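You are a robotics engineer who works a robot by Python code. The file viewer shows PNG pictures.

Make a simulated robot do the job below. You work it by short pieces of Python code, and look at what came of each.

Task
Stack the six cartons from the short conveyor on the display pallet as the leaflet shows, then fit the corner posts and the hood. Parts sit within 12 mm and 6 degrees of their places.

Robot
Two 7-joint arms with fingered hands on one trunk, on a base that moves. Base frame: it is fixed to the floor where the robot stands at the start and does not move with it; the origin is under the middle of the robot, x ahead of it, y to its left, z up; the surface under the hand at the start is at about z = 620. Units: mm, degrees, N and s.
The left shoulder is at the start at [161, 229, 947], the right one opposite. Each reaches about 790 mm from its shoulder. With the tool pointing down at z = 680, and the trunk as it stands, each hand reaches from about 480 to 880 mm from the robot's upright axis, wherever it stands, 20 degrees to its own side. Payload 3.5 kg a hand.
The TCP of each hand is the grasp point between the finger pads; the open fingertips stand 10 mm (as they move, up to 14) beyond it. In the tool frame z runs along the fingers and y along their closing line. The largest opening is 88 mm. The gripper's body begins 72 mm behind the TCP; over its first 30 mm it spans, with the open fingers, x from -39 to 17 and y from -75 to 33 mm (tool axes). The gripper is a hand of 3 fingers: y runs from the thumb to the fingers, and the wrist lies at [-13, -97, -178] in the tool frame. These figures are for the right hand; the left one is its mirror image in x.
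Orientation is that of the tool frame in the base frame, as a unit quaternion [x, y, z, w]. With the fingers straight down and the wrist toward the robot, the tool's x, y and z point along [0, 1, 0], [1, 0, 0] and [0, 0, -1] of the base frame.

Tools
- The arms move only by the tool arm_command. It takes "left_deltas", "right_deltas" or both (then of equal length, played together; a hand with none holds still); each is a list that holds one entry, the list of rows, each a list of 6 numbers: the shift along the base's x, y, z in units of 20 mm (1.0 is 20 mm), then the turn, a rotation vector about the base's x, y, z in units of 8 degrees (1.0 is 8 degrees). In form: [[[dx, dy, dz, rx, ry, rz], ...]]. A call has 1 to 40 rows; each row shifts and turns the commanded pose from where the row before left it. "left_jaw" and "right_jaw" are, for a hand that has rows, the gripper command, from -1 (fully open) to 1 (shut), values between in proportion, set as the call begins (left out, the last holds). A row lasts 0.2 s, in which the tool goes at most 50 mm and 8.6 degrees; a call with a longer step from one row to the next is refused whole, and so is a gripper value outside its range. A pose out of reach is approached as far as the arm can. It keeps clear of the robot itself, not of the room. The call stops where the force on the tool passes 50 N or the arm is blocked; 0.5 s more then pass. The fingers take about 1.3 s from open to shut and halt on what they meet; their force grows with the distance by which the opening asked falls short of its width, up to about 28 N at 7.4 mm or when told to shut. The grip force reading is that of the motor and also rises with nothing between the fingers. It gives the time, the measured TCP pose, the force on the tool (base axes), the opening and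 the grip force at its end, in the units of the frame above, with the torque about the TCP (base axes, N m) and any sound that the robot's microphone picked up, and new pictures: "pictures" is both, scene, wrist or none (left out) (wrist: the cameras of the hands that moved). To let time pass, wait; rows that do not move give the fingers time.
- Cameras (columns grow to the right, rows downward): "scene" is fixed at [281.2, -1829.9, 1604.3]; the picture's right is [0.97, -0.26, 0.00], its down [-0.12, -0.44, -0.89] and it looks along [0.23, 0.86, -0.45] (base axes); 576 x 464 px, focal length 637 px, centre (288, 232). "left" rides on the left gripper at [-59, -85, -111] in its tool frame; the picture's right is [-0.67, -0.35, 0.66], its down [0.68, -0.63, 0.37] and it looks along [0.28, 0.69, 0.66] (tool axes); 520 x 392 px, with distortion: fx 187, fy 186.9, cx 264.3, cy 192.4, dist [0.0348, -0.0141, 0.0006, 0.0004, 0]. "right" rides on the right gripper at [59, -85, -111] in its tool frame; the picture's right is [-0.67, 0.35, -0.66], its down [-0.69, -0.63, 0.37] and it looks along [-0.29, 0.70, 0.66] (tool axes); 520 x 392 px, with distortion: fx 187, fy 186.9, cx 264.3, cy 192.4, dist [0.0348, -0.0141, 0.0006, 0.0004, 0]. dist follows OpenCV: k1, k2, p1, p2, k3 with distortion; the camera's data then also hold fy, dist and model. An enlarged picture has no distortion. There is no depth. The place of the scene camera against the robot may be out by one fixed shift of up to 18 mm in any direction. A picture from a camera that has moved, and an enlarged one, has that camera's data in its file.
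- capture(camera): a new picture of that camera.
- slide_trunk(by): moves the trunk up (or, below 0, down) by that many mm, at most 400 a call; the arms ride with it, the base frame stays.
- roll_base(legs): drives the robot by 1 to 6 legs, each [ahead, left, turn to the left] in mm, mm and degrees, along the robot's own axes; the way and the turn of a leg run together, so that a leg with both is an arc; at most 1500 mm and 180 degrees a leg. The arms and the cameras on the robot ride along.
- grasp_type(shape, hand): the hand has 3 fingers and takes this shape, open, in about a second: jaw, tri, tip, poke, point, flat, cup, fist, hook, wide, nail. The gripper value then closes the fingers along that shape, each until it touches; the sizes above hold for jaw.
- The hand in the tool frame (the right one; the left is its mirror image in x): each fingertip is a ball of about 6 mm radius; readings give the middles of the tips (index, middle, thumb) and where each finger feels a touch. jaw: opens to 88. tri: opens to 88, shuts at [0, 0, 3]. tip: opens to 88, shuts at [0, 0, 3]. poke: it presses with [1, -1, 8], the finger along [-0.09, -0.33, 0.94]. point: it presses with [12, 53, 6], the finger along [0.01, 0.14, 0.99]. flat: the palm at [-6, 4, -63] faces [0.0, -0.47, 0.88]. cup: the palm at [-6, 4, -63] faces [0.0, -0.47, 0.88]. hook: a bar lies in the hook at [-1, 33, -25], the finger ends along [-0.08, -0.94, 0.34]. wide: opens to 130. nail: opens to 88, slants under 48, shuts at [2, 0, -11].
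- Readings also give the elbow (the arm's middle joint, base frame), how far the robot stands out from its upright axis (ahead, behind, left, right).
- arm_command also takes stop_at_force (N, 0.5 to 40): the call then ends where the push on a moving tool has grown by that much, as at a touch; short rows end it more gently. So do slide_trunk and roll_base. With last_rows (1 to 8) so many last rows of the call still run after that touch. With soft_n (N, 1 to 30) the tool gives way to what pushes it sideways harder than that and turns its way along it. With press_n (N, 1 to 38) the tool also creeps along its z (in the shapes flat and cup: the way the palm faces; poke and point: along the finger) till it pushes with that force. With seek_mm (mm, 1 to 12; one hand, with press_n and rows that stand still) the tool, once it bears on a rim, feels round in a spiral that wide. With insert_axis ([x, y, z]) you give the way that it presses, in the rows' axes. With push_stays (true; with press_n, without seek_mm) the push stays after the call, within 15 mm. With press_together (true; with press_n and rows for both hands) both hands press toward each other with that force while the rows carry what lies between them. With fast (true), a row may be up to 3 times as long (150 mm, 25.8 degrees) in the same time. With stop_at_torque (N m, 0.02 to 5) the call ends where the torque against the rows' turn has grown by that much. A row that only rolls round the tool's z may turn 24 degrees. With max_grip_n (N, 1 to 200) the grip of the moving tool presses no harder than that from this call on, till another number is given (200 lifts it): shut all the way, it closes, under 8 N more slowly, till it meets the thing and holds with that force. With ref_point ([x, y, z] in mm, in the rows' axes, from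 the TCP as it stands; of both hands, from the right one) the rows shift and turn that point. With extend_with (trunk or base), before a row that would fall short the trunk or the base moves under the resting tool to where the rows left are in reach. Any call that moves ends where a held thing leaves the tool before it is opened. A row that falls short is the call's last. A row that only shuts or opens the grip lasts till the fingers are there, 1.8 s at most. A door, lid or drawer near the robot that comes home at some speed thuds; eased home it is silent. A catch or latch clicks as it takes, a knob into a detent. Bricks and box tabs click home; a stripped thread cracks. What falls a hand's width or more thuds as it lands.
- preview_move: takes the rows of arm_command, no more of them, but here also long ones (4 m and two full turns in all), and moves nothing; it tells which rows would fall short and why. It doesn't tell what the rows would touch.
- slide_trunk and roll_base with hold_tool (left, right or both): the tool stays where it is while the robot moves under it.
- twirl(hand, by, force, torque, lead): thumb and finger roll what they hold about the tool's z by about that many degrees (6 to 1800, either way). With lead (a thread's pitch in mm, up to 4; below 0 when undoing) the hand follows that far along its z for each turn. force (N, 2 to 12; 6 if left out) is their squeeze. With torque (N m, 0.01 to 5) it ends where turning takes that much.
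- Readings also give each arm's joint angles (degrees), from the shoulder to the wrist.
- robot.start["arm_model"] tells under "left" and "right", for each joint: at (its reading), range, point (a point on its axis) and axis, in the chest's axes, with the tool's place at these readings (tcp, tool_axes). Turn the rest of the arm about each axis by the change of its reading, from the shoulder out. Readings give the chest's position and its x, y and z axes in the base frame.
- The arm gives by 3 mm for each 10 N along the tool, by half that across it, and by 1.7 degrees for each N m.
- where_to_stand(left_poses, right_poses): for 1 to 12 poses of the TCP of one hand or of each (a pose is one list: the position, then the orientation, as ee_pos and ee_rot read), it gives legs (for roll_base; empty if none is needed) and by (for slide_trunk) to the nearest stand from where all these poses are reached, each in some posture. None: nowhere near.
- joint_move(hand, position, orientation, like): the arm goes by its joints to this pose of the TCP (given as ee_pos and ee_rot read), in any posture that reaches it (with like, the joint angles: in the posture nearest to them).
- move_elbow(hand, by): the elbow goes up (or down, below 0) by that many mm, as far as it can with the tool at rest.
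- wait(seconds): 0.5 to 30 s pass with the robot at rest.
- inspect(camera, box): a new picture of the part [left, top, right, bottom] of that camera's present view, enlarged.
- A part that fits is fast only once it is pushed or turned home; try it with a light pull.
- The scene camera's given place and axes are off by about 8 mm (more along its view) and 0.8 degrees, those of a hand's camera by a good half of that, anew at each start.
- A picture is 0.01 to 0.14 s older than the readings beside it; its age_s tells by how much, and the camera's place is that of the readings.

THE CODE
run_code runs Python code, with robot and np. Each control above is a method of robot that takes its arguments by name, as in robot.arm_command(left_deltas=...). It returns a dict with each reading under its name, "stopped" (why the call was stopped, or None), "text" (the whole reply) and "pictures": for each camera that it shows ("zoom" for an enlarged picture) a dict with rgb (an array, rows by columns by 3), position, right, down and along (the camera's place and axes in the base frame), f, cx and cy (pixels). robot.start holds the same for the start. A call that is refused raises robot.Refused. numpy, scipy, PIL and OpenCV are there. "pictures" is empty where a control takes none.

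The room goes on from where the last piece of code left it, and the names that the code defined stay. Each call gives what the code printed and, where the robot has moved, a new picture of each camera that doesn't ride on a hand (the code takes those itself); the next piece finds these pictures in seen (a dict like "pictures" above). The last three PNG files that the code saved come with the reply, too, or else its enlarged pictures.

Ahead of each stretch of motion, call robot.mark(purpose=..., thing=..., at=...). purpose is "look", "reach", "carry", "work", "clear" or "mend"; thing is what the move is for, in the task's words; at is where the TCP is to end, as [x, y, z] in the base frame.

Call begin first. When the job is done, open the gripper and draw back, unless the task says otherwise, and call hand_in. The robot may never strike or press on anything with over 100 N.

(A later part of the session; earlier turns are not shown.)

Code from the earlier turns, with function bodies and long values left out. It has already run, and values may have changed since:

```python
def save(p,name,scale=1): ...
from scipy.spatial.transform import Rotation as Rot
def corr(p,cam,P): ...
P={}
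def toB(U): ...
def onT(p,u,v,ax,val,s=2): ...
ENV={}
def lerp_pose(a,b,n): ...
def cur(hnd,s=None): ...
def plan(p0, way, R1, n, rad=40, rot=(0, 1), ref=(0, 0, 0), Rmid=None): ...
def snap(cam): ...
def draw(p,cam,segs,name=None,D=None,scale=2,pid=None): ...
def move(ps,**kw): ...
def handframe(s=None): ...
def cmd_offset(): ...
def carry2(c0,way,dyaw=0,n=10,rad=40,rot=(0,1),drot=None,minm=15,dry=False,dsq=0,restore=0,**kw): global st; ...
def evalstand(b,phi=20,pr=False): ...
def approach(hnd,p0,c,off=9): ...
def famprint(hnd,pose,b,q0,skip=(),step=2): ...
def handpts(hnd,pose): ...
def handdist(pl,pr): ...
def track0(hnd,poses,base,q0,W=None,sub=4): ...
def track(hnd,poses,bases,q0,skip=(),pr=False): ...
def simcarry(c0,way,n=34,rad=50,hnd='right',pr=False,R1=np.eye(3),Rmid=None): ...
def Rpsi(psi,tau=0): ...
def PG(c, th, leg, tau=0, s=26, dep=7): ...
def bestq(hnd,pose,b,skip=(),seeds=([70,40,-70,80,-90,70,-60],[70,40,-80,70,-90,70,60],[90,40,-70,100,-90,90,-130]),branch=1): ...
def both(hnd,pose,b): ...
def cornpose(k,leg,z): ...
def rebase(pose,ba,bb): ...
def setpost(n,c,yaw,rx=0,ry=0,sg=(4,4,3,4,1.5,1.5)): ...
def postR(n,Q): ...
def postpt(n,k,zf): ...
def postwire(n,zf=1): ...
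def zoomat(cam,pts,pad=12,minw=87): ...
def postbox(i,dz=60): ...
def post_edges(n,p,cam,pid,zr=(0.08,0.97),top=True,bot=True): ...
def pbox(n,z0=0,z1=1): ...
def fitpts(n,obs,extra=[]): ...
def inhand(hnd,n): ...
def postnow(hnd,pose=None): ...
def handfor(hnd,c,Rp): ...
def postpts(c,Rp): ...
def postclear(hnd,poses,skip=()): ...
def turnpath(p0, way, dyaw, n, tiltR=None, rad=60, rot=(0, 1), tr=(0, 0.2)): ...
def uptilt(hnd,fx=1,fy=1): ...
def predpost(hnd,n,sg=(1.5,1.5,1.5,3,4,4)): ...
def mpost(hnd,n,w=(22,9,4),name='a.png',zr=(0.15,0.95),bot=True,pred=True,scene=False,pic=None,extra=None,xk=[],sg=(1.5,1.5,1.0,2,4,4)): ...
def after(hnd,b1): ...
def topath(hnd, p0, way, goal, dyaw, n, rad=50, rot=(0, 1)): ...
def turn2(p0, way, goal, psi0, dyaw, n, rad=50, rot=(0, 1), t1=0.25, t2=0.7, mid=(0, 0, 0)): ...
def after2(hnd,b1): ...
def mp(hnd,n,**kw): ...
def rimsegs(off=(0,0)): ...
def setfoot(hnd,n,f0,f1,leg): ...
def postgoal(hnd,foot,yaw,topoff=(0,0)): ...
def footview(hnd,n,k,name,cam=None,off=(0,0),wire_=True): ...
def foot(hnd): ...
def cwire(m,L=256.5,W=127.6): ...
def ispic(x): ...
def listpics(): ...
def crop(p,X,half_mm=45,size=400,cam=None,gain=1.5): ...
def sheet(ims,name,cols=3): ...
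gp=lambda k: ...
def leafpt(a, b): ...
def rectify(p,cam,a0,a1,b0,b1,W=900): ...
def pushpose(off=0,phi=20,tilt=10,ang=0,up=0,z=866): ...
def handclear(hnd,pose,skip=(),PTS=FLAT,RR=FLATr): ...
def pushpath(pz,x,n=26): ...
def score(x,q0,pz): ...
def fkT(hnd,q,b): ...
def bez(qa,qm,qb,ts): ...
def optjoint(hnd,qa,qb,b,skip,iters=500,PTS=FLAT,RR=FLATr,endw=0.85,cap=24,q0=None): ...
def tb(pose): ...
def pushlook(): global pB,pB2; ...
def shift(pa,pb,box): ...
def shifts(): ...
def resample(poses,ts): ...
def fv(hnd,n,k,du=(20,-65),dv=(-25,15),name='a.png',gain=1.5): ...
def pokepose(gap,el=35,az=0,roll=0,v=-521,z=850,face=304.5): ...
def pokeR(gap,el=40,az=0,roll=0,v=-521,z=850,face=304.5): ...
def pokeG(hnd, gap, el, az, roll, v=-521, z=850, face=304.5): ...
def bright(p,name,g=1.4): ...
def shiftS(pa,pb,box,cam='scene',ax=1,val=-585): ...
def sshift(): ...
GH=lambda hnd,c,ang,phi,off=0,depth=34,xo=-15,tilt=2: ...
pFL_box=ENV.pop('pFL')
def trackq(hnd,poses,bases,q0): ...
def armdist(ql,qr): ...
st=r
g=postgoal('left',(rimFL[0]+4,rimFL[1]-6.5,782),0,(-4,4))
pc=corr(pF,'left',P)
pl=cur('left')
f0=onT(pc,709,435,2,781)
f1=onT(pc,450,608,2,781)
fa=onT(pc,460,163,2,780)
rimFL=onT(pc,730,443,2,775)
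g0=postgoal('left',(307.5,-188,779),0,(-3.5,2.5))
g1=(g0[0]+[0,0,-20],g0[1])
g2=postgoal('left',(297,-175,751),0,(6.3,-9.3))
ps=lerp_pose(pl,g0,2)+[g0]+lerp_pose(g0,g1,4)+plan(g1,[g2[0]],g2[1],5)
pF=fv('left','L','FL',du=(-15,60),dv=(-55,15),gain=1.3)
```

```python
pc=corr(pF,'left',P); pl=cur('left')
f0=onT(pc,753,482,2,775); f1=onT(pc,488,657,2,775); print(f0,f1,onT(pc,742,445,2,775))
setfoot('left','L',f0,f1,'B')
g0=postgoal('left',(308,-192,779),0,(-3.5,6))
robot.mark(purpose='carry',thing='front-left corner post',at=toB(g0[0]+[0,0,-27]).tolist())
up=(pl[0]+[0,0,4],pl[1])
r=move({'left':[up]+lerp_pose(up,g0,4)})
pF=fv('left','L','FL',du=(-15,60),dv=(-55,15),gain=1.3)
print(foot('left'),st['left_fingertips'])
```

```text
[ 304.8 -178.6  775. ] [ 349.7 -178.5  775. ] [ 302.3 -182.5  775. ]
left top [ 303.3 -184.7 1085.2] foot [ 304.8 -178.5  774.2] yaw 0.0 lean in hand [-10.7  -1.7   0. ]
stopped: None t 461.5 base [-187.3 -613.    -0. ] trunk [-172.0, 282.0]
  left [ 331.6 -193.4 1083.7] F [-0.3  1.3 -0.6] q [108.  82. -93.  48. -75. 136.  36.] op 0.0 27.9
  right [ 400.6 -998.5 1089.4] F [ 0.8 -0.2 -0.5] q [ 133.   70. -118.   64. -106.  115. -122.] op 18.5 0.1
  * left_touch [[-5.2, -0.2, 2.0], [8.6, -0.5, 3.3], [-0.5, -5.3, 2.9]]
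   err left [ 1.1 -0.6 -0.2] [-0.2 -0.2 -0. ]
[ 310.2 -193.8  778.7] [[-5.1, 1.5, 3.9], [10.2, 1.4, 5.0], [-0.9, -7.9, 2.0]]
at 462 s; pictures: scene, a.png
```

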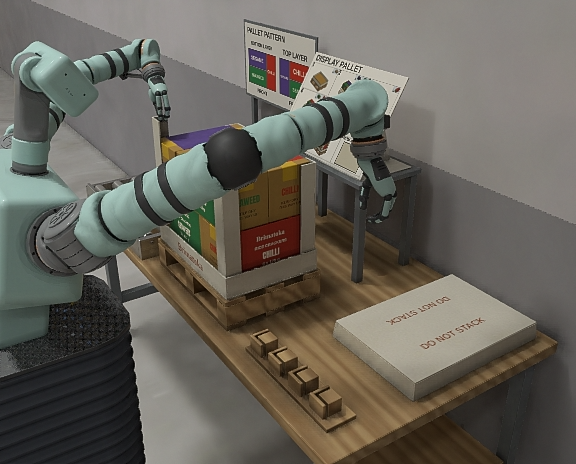

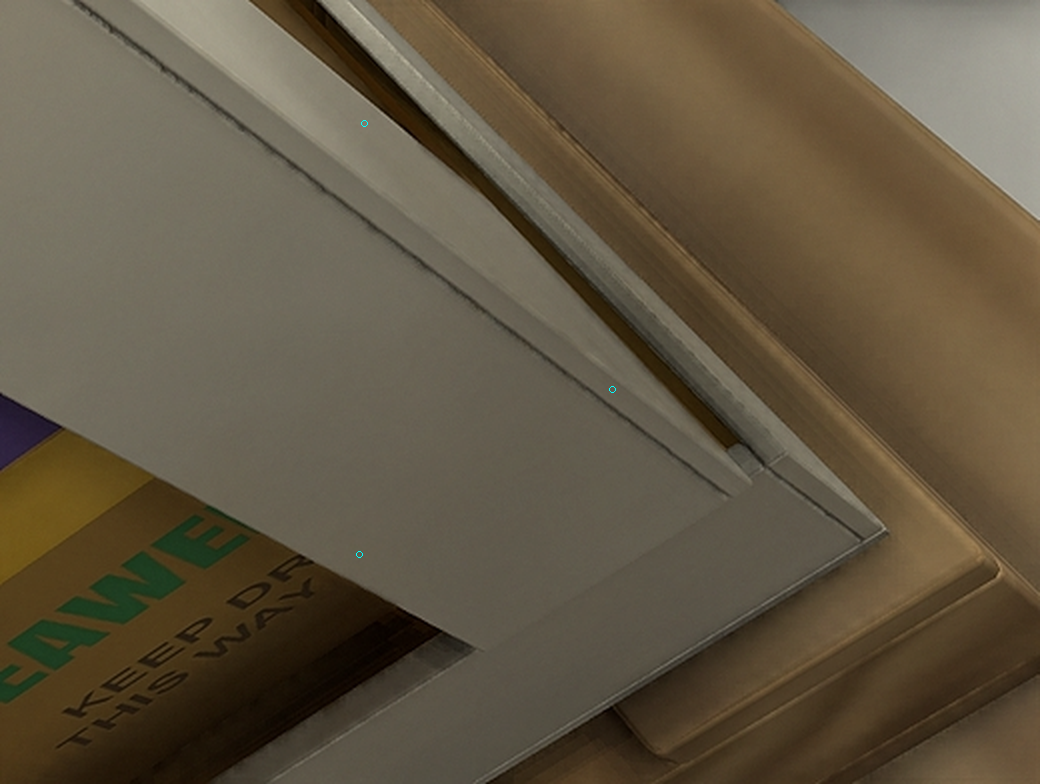

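```python
p3=zoomat('left',pbox('L'),pad=22); draw(p3,'left',postwire('L'),'a.png')
pS=zoomat('scene',[np.array([300,-183,1100.]),np.array([345,-183,1000.]),np.array([300,-230,1000.])],pad=10); save(pS,'b.png',2)
pS2=zoomat('scene',[np.array([300,-183,740.]),np.array([345,-183,800.]),np.array([300,-240,760.])],pad=4,minw=50); bright(pS2,'c.png')
```

```text
at 462 s; pictures: a.png, b.png, c.png
```

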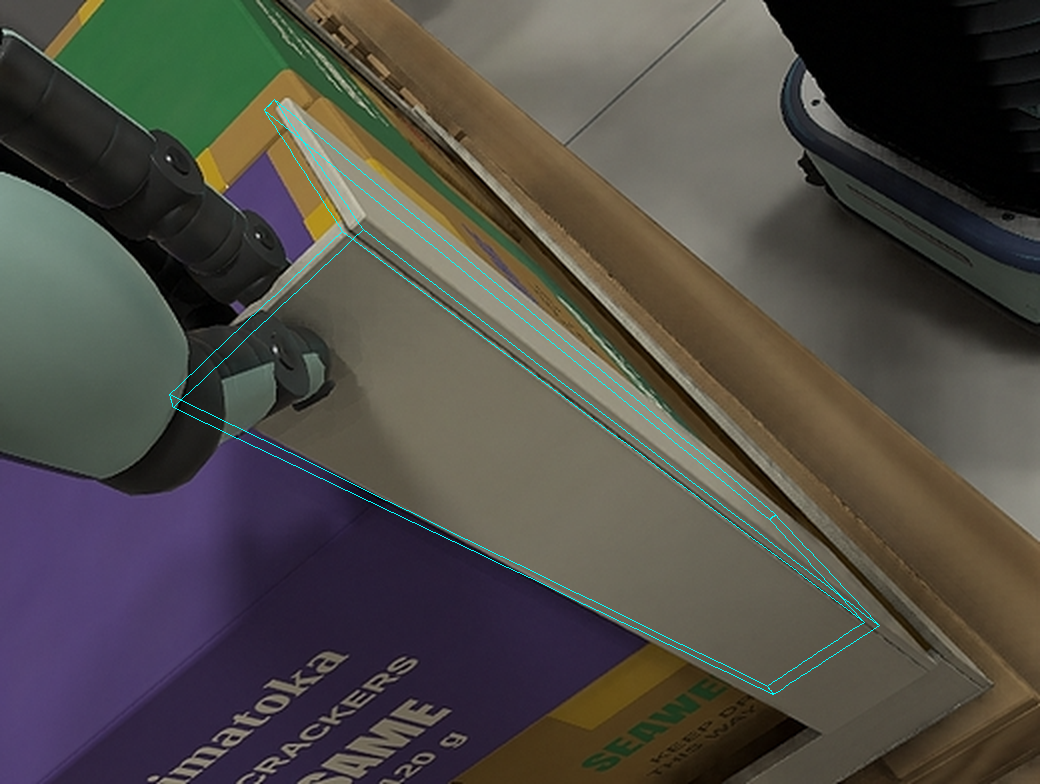

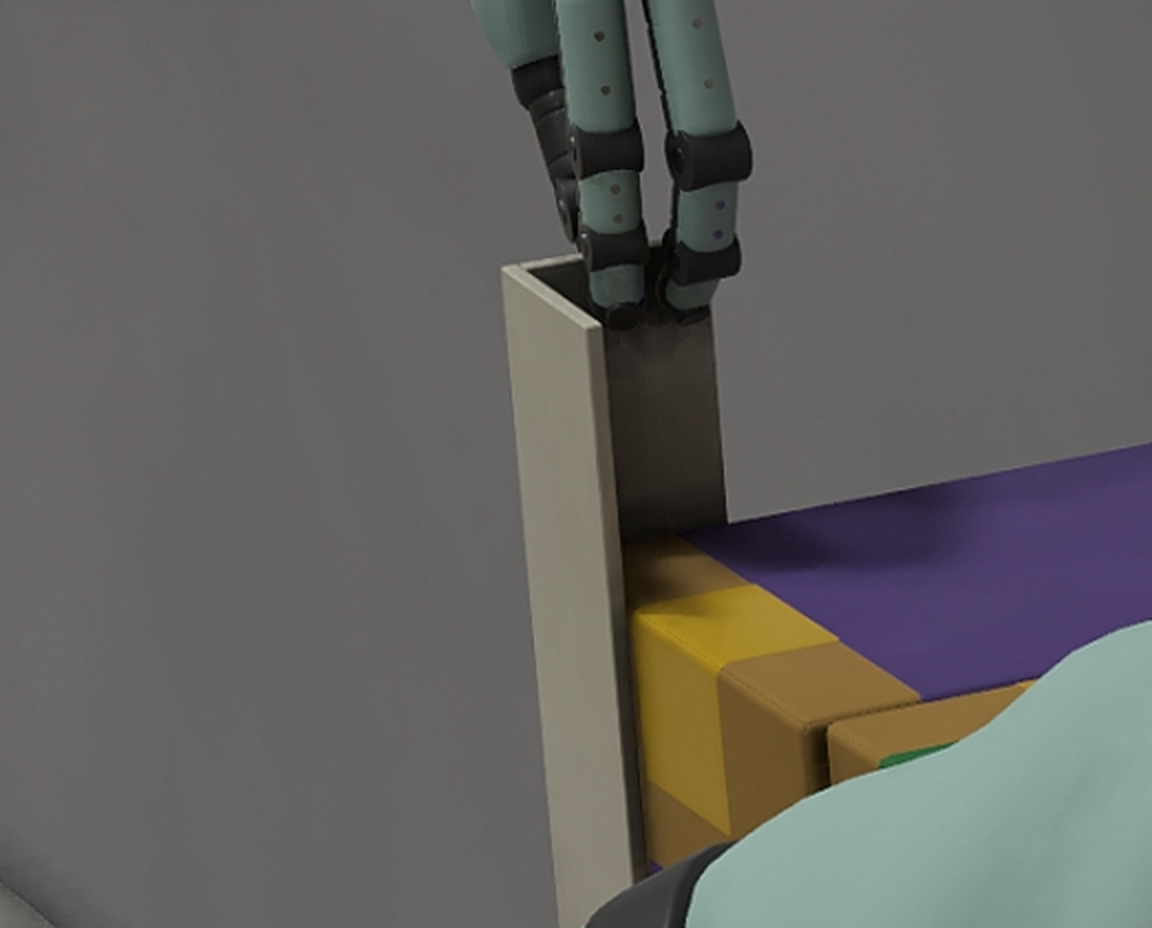

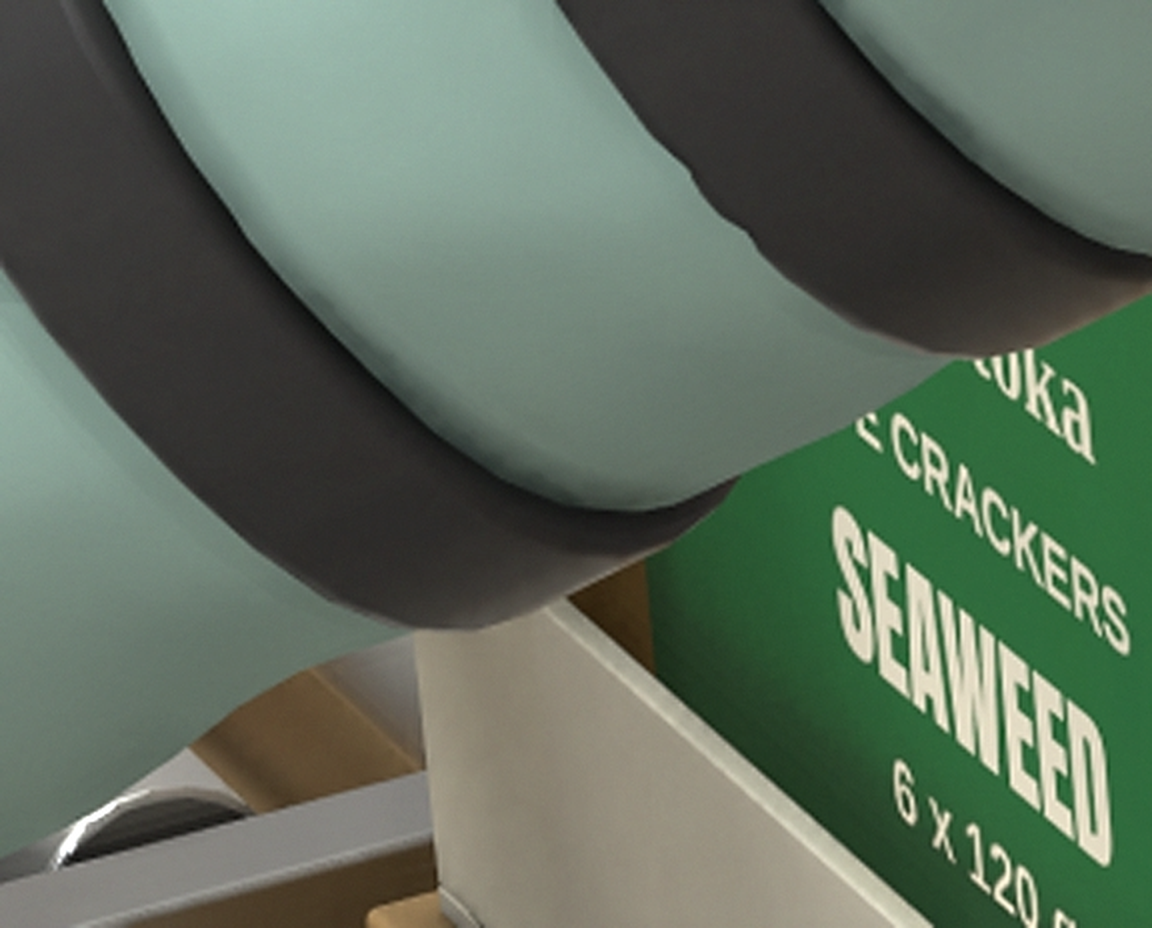

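```python
pl=cur('left')
g0=(pl[0]+[-2,5,0],Rot.from_rotvec(np.radians([-0.5,0,0])).as_matrix()@pl[1])
r=move({'left':lerp_pose(pl,g0,3)})
pF=fv('left','L','FL',du=(-15,60),dv=(-55,15),gain=1.3)
print(foot('left'),postnow('left')[0],st['left_fingertips'])
```

```text
stopped: None t 462.4 base [-187.3 -613.    -0. ] trunk [-172.0, 282.0]
  left [ 328.1 -188.6 1082.5] F [-0.2 -0.5 -1.4] q [108.  83. -94.  48. -75. 137.  34.] op 0.0 27.7
  right [ 400.7 -998.7 1089.3] F [ 0.6  0.8 -0.1] q [ 133.   70. -118.   64. -106.  115. -122.] op 18.5 0.1
  * left_touch [[-4.7, -1.6, 3.4], [9.9, -0.8, 2.5], [-1.5, -4.7, 3.0]]
   err left [-1.5 -0.2 -1.2] [-0.   0.4  0.2]
[ 304.7 -191.8  777.7] [ 302.1 -181.8 1088.5] [[-5.1, 1.5, 3.9], [10.2, 1.4, 5.0], [-0.9, -7.9, 2.0]]
at 463 s; pictures: scene, a.png
```

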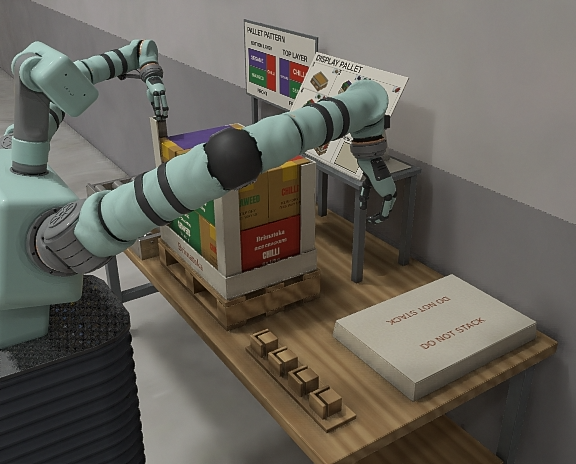

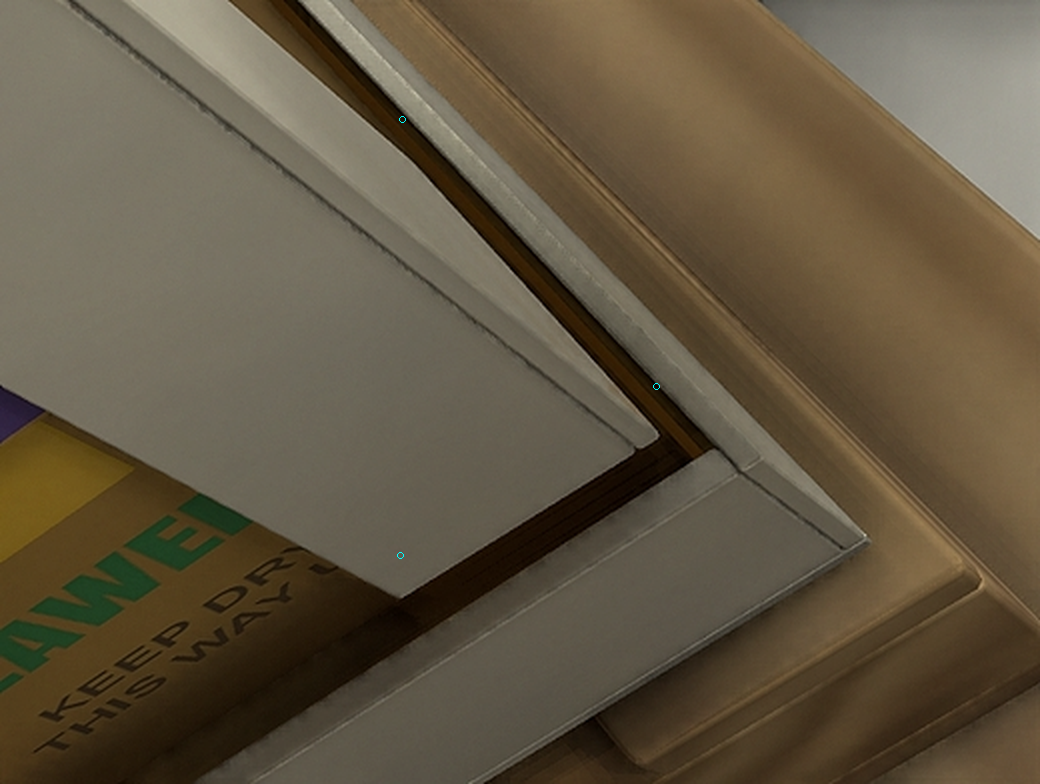

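```python
pc=corr(pF,'left',P); pl=cur('left')
f0=onT(pc,659,436,2,777.7); f1=onT(pc,400,599,2,777.7); rimFL=onT(pc,712,450,2,775); print(f0,f1,rimFL)
setfoot('left','L',f0,f1,'B')
g1=(pl[0]+[0,0,-18],pl[1])
g2=postgoal('left',(rimFL[0]-6.5,rimFL[1]+6,751),0,(301.8-rimFL[0]+6.5,-181.3-rimFL[1]-6))
robot.mark(purpose='carry',thing='front-left corner post',at=toB(g2[0]).tolist())
ps=lerp_pose(pl,g1,4)+plan(g1,[g2[0]],g2[1],5)
r=move({'left':ps},stop_at_force=3)
pF=fv('left','L','FL',du=(-15,60),dv=(-55,15),gain=1.3)
print(foot('left'),postnow('left')[0],st['left_fingertips'])
```

```text
[ 309.3 -187.1  777.7] [ 353.9 -187.7  777.7] [ 305.3 -183.5  775. ]
left top [ 302.1 -181.8 1088.5] foot [ 309.3 -187.1  777.7] yaw -0.7 lean in hand [-11.6  -2.5   0. ]
stopped: None t 464.7 base [-187.3 -613.    -0. ] trunk [-172.0, 282.0]
  left [ 327.7 -187.5 1055.8] F [-0.2  0.2 -0.5] q [105.  83. -93.  51. -73. 132.  38.] op 0.0 28.2
  right [ 400.6 -998.7 1089.3] F [0.4 0.6 0.4] q [ 133.   70. -118.   64. -106.  115. -122.] op 18.5 0.1
  * left_touch [[-5.2, -0.9, 2.8], [10.5, 0.0, 2.4], [-0.7, -4.7, 2.2]]
   err left [0.  0.  0.9] [-0.3 -0.3 -0.4]
[ 300.7 -179.   751.7] [ 301.8 -181.1 1062.7] [[-5.1, 1.5, 3.9], [10.2, 1.4, 5.0], [0.2, -8.3, 1.9]]
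at 465 s; pictures: scene, a.png
```

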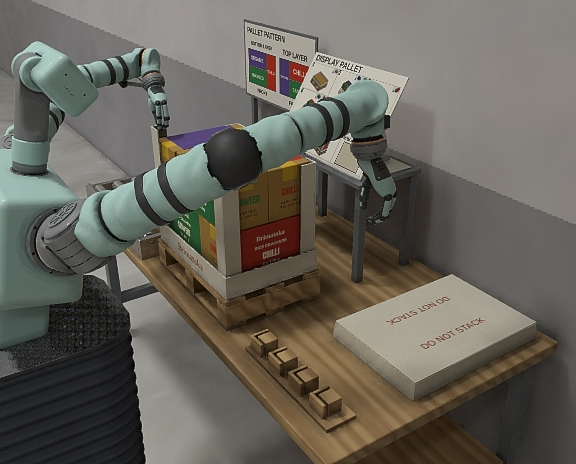

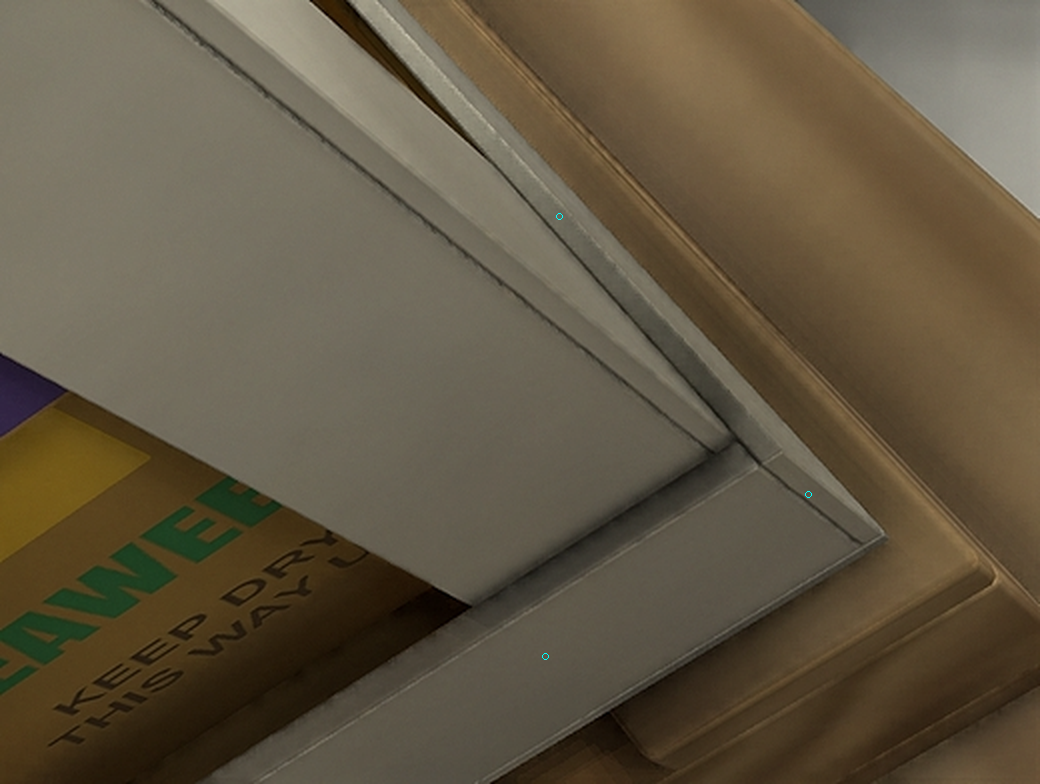

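```python
pl=cur('left')
Q=Rot.from_rotvec(np.radians([0.6,0.3,0.4])).as_matrix()
g1=(pl[0]+[0,0,-2],Q@pl[1]); g2=(g1[0]+[0,0,-13.5],g1[1])
robot.mark(purpose='carry',thing='front-left corner post',at=toB(g2[0]).tolist())
r=move({'left':lerp_pose(pl,g1,2)+lerp_pose(g1,g2,4)},stop_at_force=3)
pF=fv('left','L','FL',du=(-15,60),dv=(-55,15),gain=1.3)
p3=zoomat('left',pbox('L'),pad=22); draw(p3,'left',postwire('L'),'b.png')
print(foot('left'),postnow('left')[0],st['left_fingertips'])
```

```text
stopped: None t 466.3 base [-187.3 -613.    -0. ] trunk [-172.0, 282.0]
  left [ 327.  -188.7 1041. ] F [-0.7  1.1 -0.4] q [103.  84. -92.  53. -72. 129.  40.] op 0.0 28.1
  right [ 400.6 -998.7 1089.3] F [ 0.4  0.3 -0.2] q [ 133.   70. -118.   64. -106.  115. -122.] op 18.5 0.0
  * left_touch [[-4.9, -1.5, 3.0], [10.1, -1.3, 2.8], [0.3, -4.8, 2.3]]
   err left [-0.7 -1.2  0.7] [ 0.3  0.3 -0.1]
[ 296.9 -175.5  737.3] [ 301.1 -182.5 1048.2] [[-5.1, 1.5, 3.9], [10.2, 1.4, 5.0], [0.2, -8.3, 1.9]]
at 466 s; pictures: scene, a.png, b.png
```

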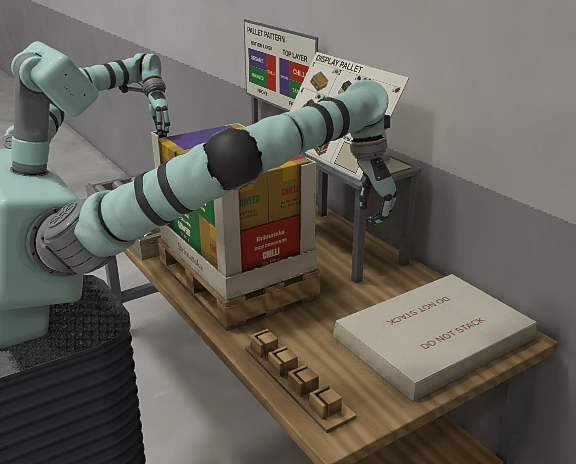

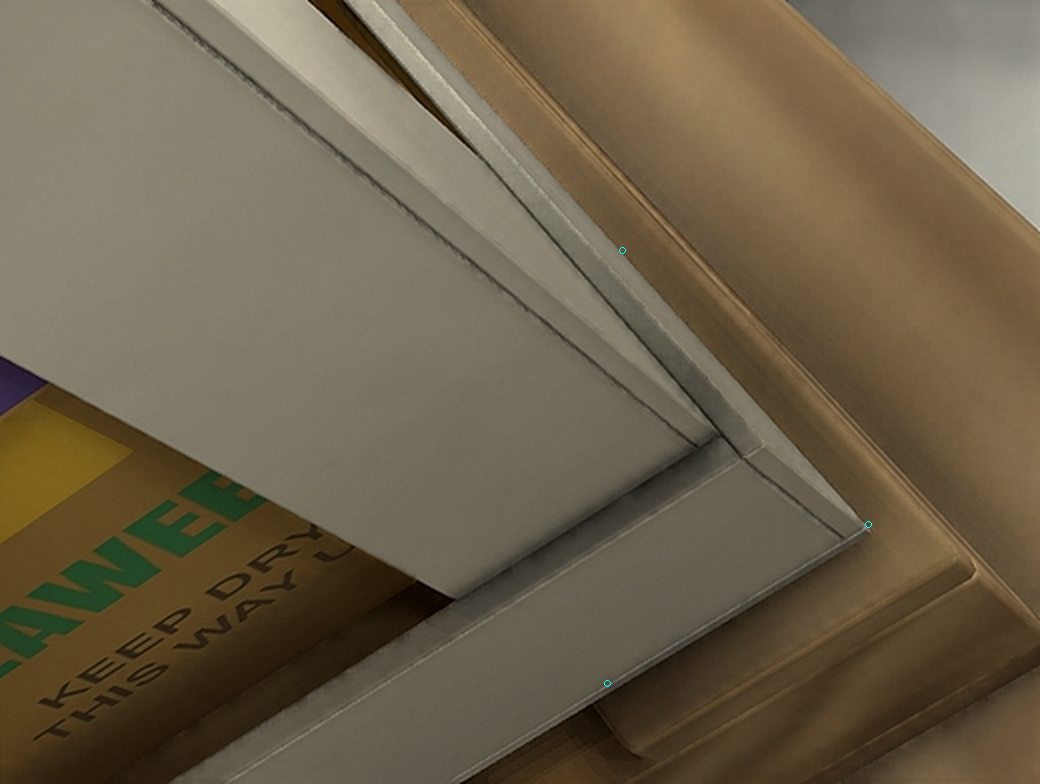

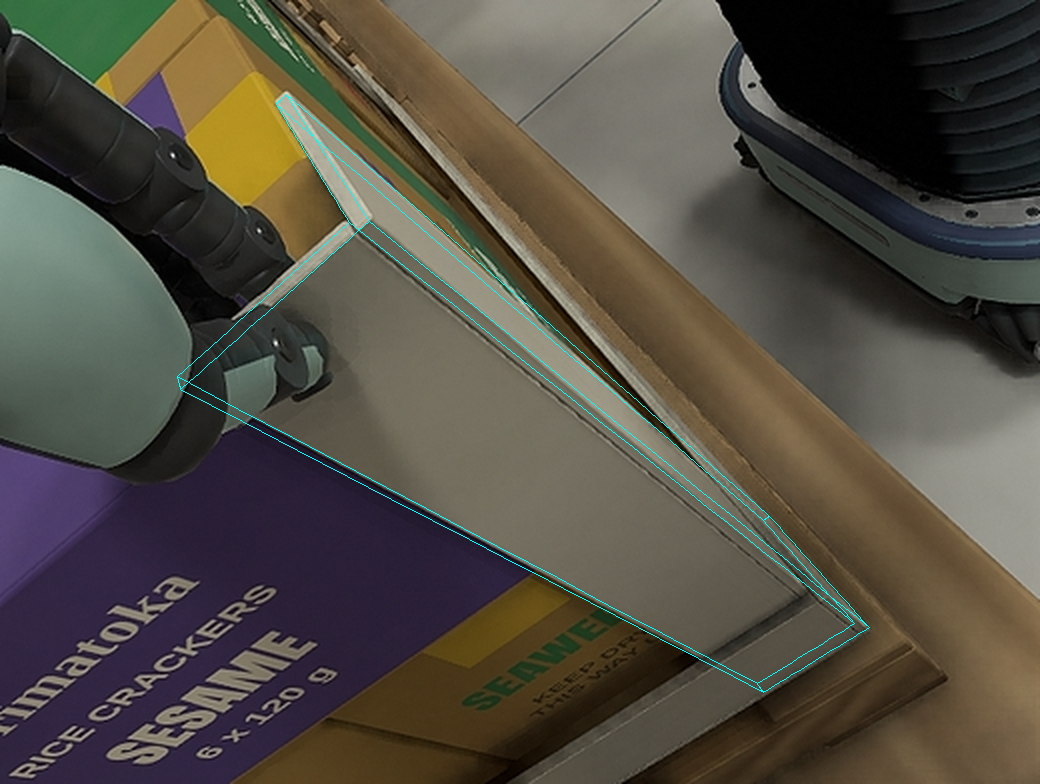

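```python
pl=cur('left')
robot.mark(purpose='clear',thing='front-left corner post',at=toB(pl[0]+[0,0,55]).tolist())
ps=[pl]*4+plan(pl,[pl[0]+[0,0,55]],pl[1],5)
r=move({'left':ps},left_jaw=0.6)
ENV['pFL']=pFL_box
p=zoomat('left',[np.array([290,-175,1029.]),np.array([350,-175,1029.]),np.array([290,-240,1029.]),np.array([300,-183,900.])],pad=15); save(p,'a.png',2)
pTopL=snap('left'); save(pTopL,'b.png',2)
pTopS=zoomat('scene',[np.array([290,-600,1029.]),np.array([590,-600,1029.]),np.array([290,-180,1029.]),np.array([590,-180,1029.])],pad=8); save(pTopS,'c.png',2)
```

```text
stopped: None t 469.4 base [-187.3 -613.    -0. ] trunk [-172.0, 282.0]
  left [ 327.8 -188.4 1095.7] F [ 0.1 -0.6 -0.3] q [111.  82. -94.  46. -80. 141.  34.] op 18.9 0.0
  right [ 400.7 -998.8 1089.2] F [ 0.6  0.2 -0.2] q [ 133.   70. -118.   64. -106.  115. -122.] op 18.5 0.1
   err left [ 0.9  0.3 -0.3] [-0.1  0.   0.1]
at 469 s; pictures: scene, a.png, b.png, c.png
```

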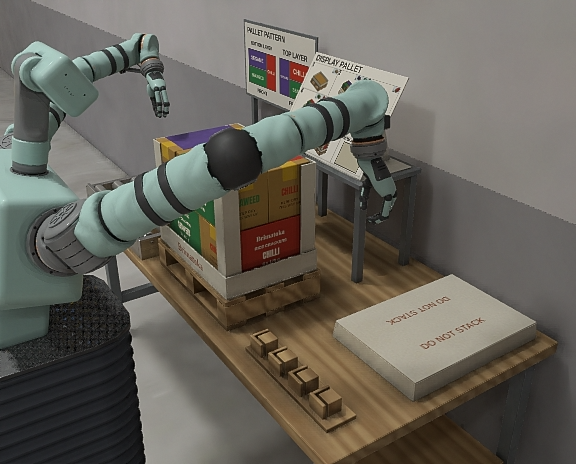

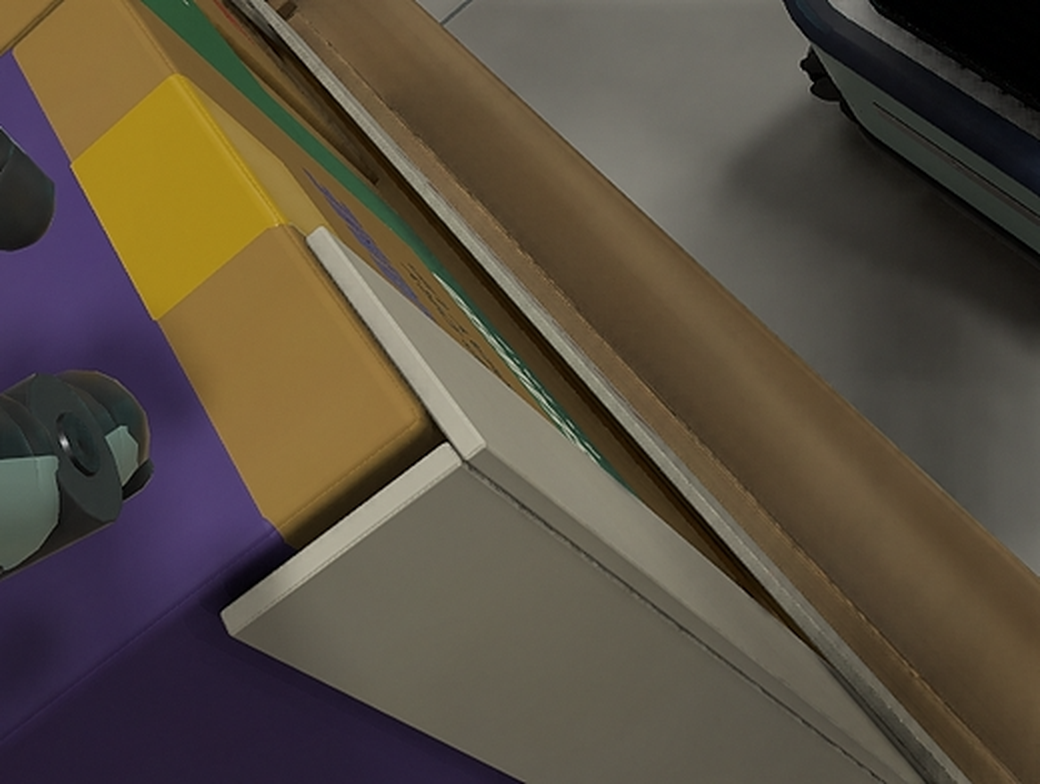

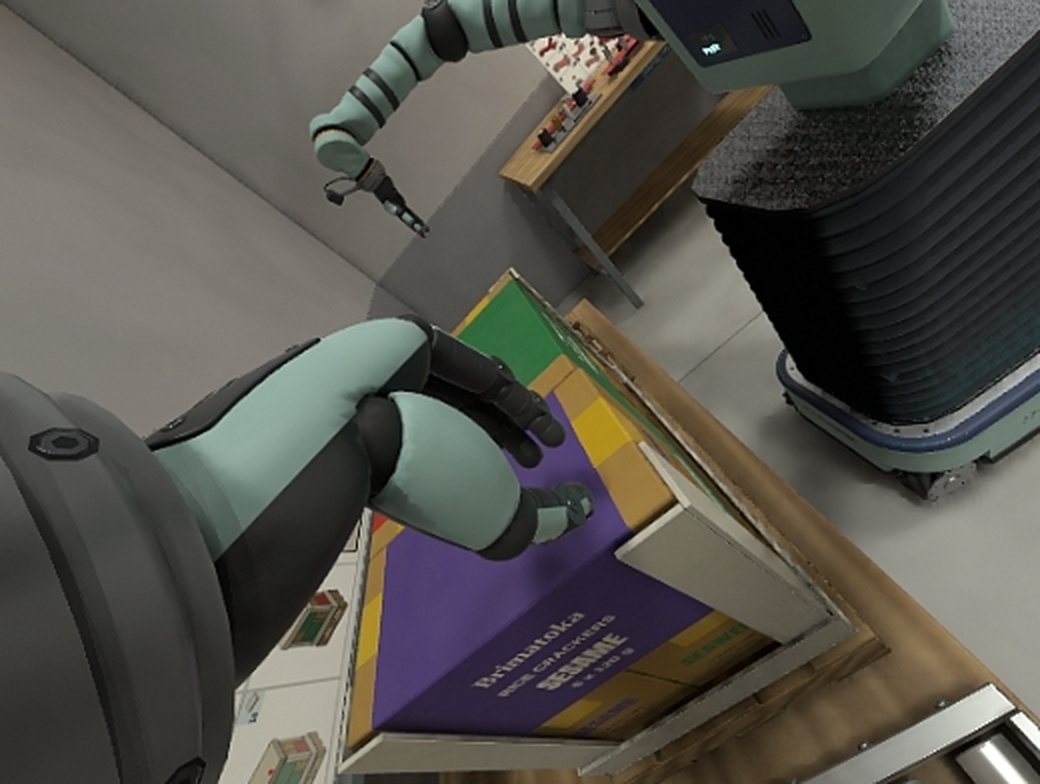

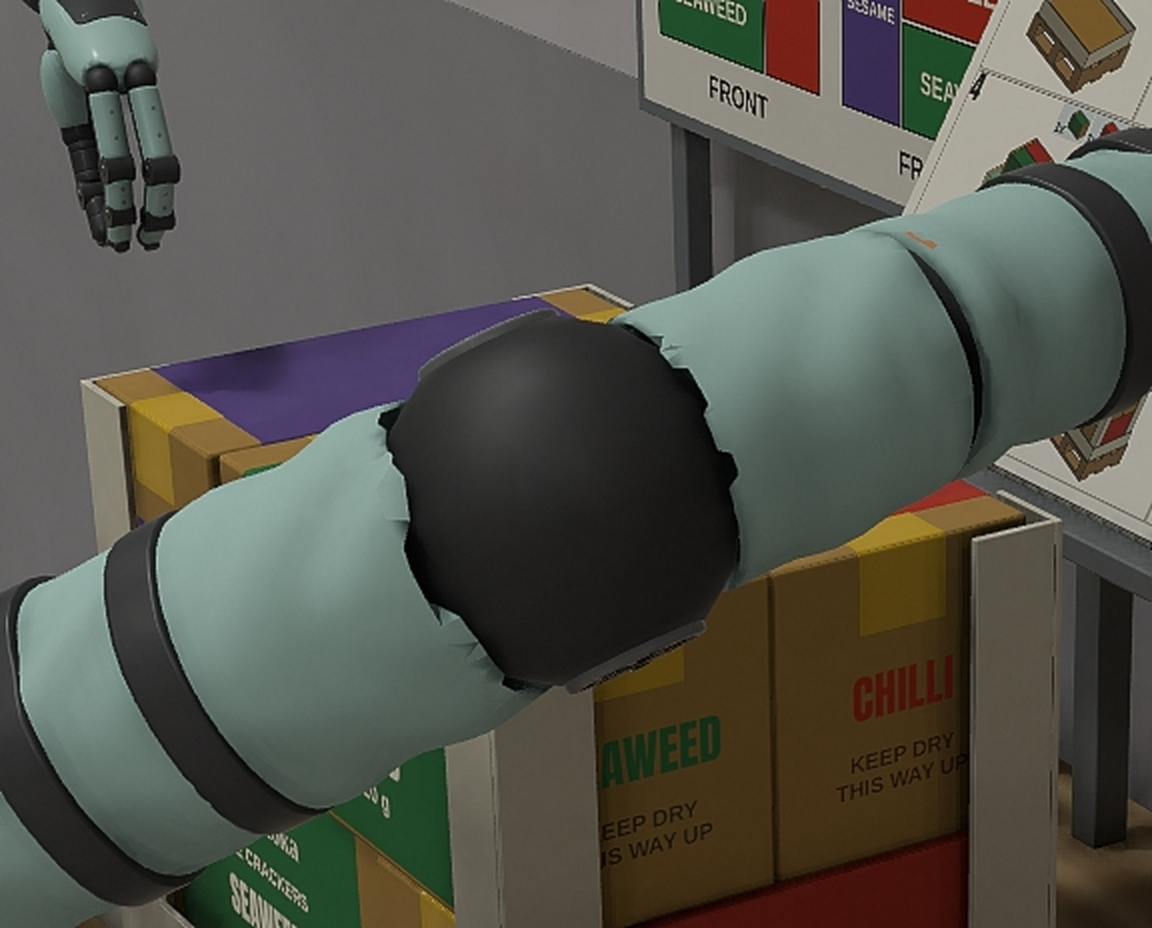

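```python
pfront=zoomat('left',[np.array([300,-590,1029.]),np.array([360,-590,1029.]),np.array([300,-280,1029.]),np.array([360,-280,1029.])],pad=8); bright(pfront,'a.png',1.3)
ph=snap('right'); save(ph,'b.png',2)
phs=zoomat('scene',[np.array([500,-1070,619.]),np.array([940,-1070,619.]),np.array([500,-765,669.]),np.array([940,-765,669.])],pad=6); save(phs,'c.png',2)
pc=corr(p,'left',P); print('FL top corner',onT(pc,487,445,2,1028.5),onT(pc,322,226,2,1028.5),onT(pc,228,635,2,1028.5),'sesame corner',onT(pc,420,420,2,1026))
```

```text
FL top corner [ 305.  -181.  1028.5] [ 304.7 -224.5 1028.5] [ 348.9 -181.8 1028.5] sesame corner [ 310.5 -190.8 1026. ]
at 469 s; pictures: a.png, b.png, c.png
```

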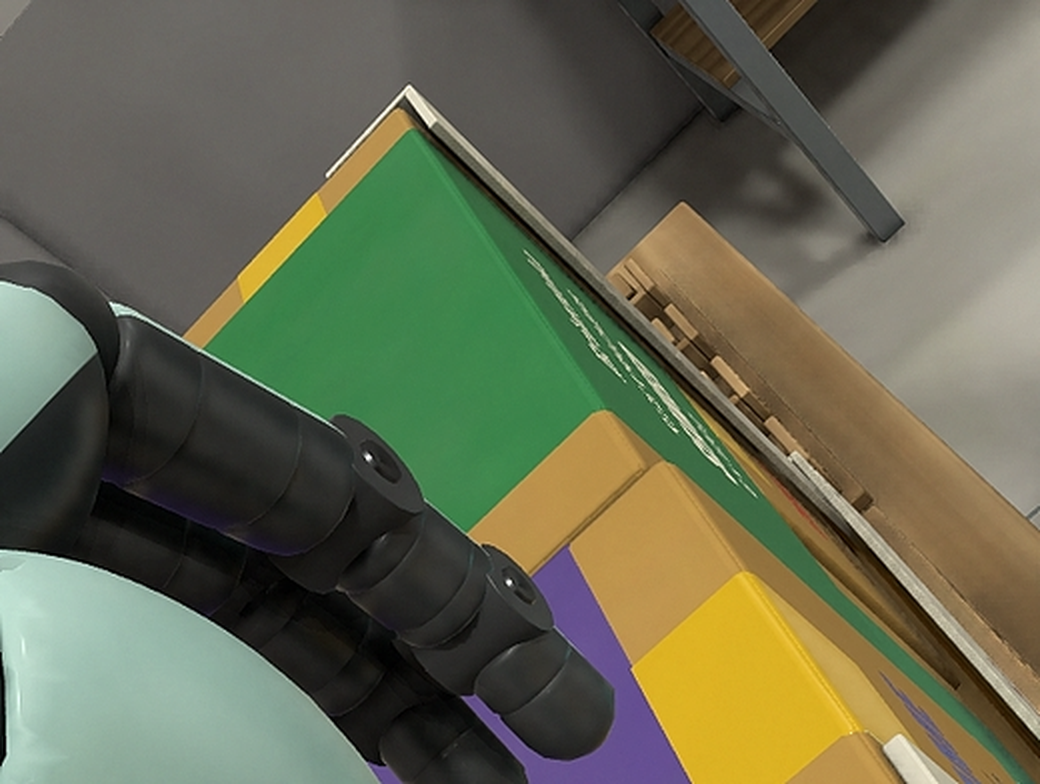

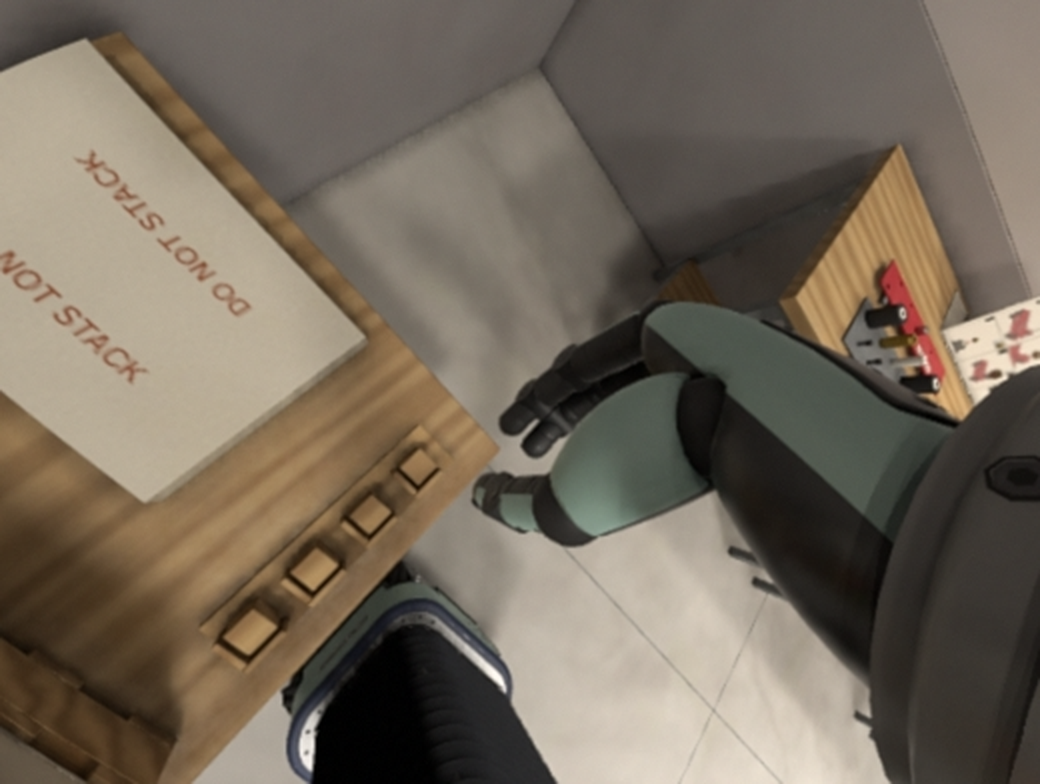

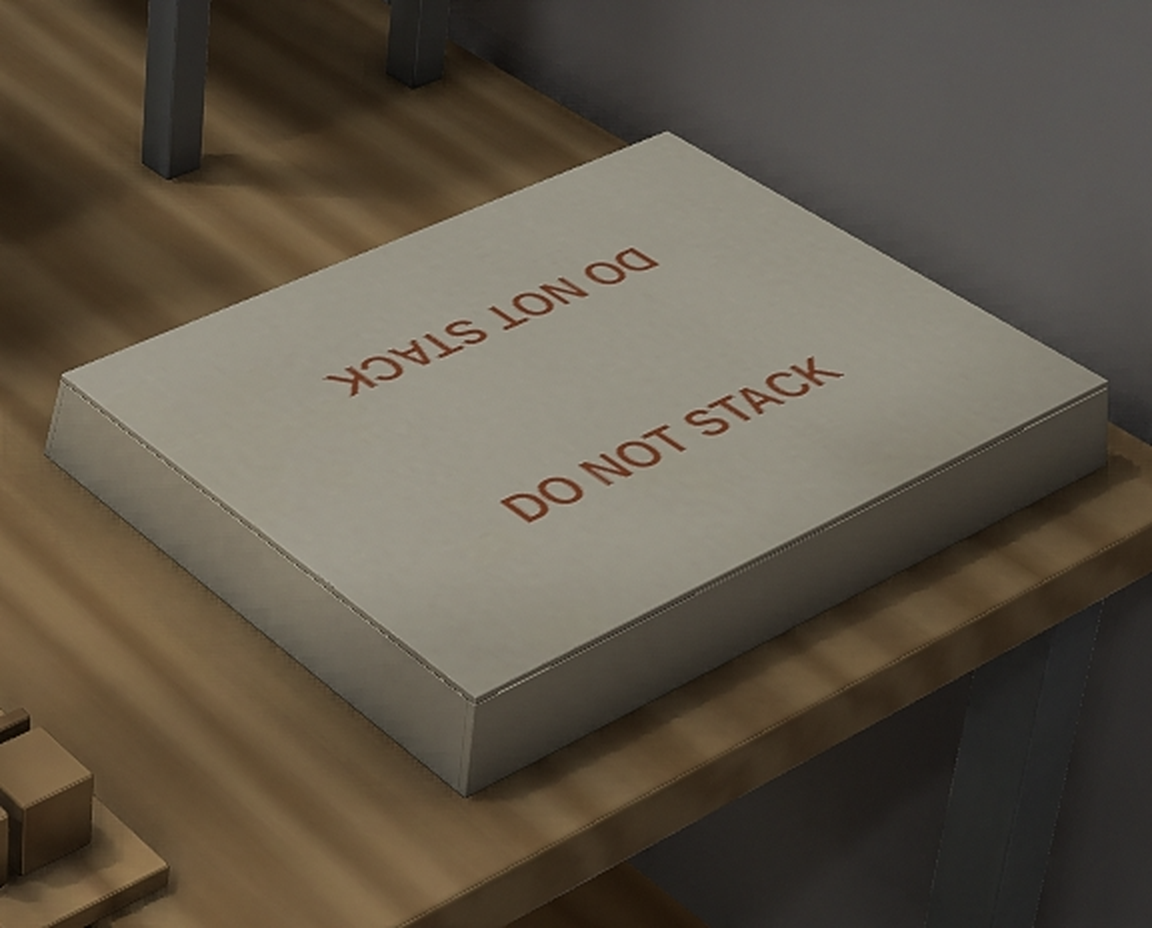

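```python
pcs=corr(phs,'scene',P); pcr=corr(ph,'right',P)
for nm,uv,z in [('FL top',(62,376),669),('FR top',(474,698),669),('BR top',(1109,383),669),('BL top',(667,131),669),('FL bot',(45,455),619),('FR bot',(467,797),619),('BR bot',(1108,466),619)]:
    print(nm,onT(pcs,*uv,2,z))
for nm,uv,z in [('FL top',(143,502),669),('FR top',(364,340),669),('BR top',(86,38),669),('FR bot',(365,343),619)]:
    print('R',nm,onT(pcr,*uv,2,z))
print('other table',onT(pcr,783,300,2,750),onT(pcr,783,300,2,619),onT(pcr,728,550,2,0),onT(pcr,540,68,2,0))
pcl=corr(pfront,'left',P); print('other table leg',onT(pcl,890,238,2,0))
for nm,uv,z in [('FR post',(409,86),1028.5),('seaweed FR',(402,112),1026),('seaweed FL',(650,468),1026),('sesame FR',(668,465),1026)]: print(nm,onT(pcl,*uv,2,z))
ph2=zoomat('right',[np.array([500,-1070,619.]),np.array([560,-1070,669.]),np.array([500,-1000,619.])],pad=8,minw=60); bright(ph2,'a.png')
ph3=zoomat('right',[np.array([500,-765,619.]),np.array([560,-765,669.]),np.array([500,-830,619.])],pad=8,minw=60); bright(ph3,'b.png')
ph4=zoomat('scene',[np.array([500,-765,619.]),np.array([540,-765,669.]),np.array([500,-830,619.])],pad=4,minw=40); bright(ph4,'c.png')
```

```text
FL top [ 510.9 -773.6  669. ]
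FR top [  511.3 -1058.5   669. ]
BR top [  928.  -1060.2   669. ]
BL top [ 928.7 -772.5  669. ]
FL bot [ 507.8 -766.4  619. ]
FR bot [  509.2 -1062.6   619. ]
BR bot [  935.8 -1064.    619. ]
R FL top [ 512.4 -774.8  669. ]
R FR top [  509.3 -1056.7   669. ]
R BR top [  928.4 -1060.8   669. ]
R FR bot [  510.1 -1062.8   619. ]
other table [   46.2 -1754.    750. ] [  -67.6 -1973.3   619. ] [-1147.9 -1731.7     0. ] [  979.5 -2385.1     0. ]
other table leg [   44.9 -1711.2     0. ]
FR post [ 303.6 -574.1 1028.5]
seaweed FR [ 311.4 -568.3 1026. ]
seaweed FL [ 312.6 -317.2 1026. ]
sesame FR [ 309.3 -313.8 1026. ]
at 469 s; pictures: a.png, b.png, c.png
```

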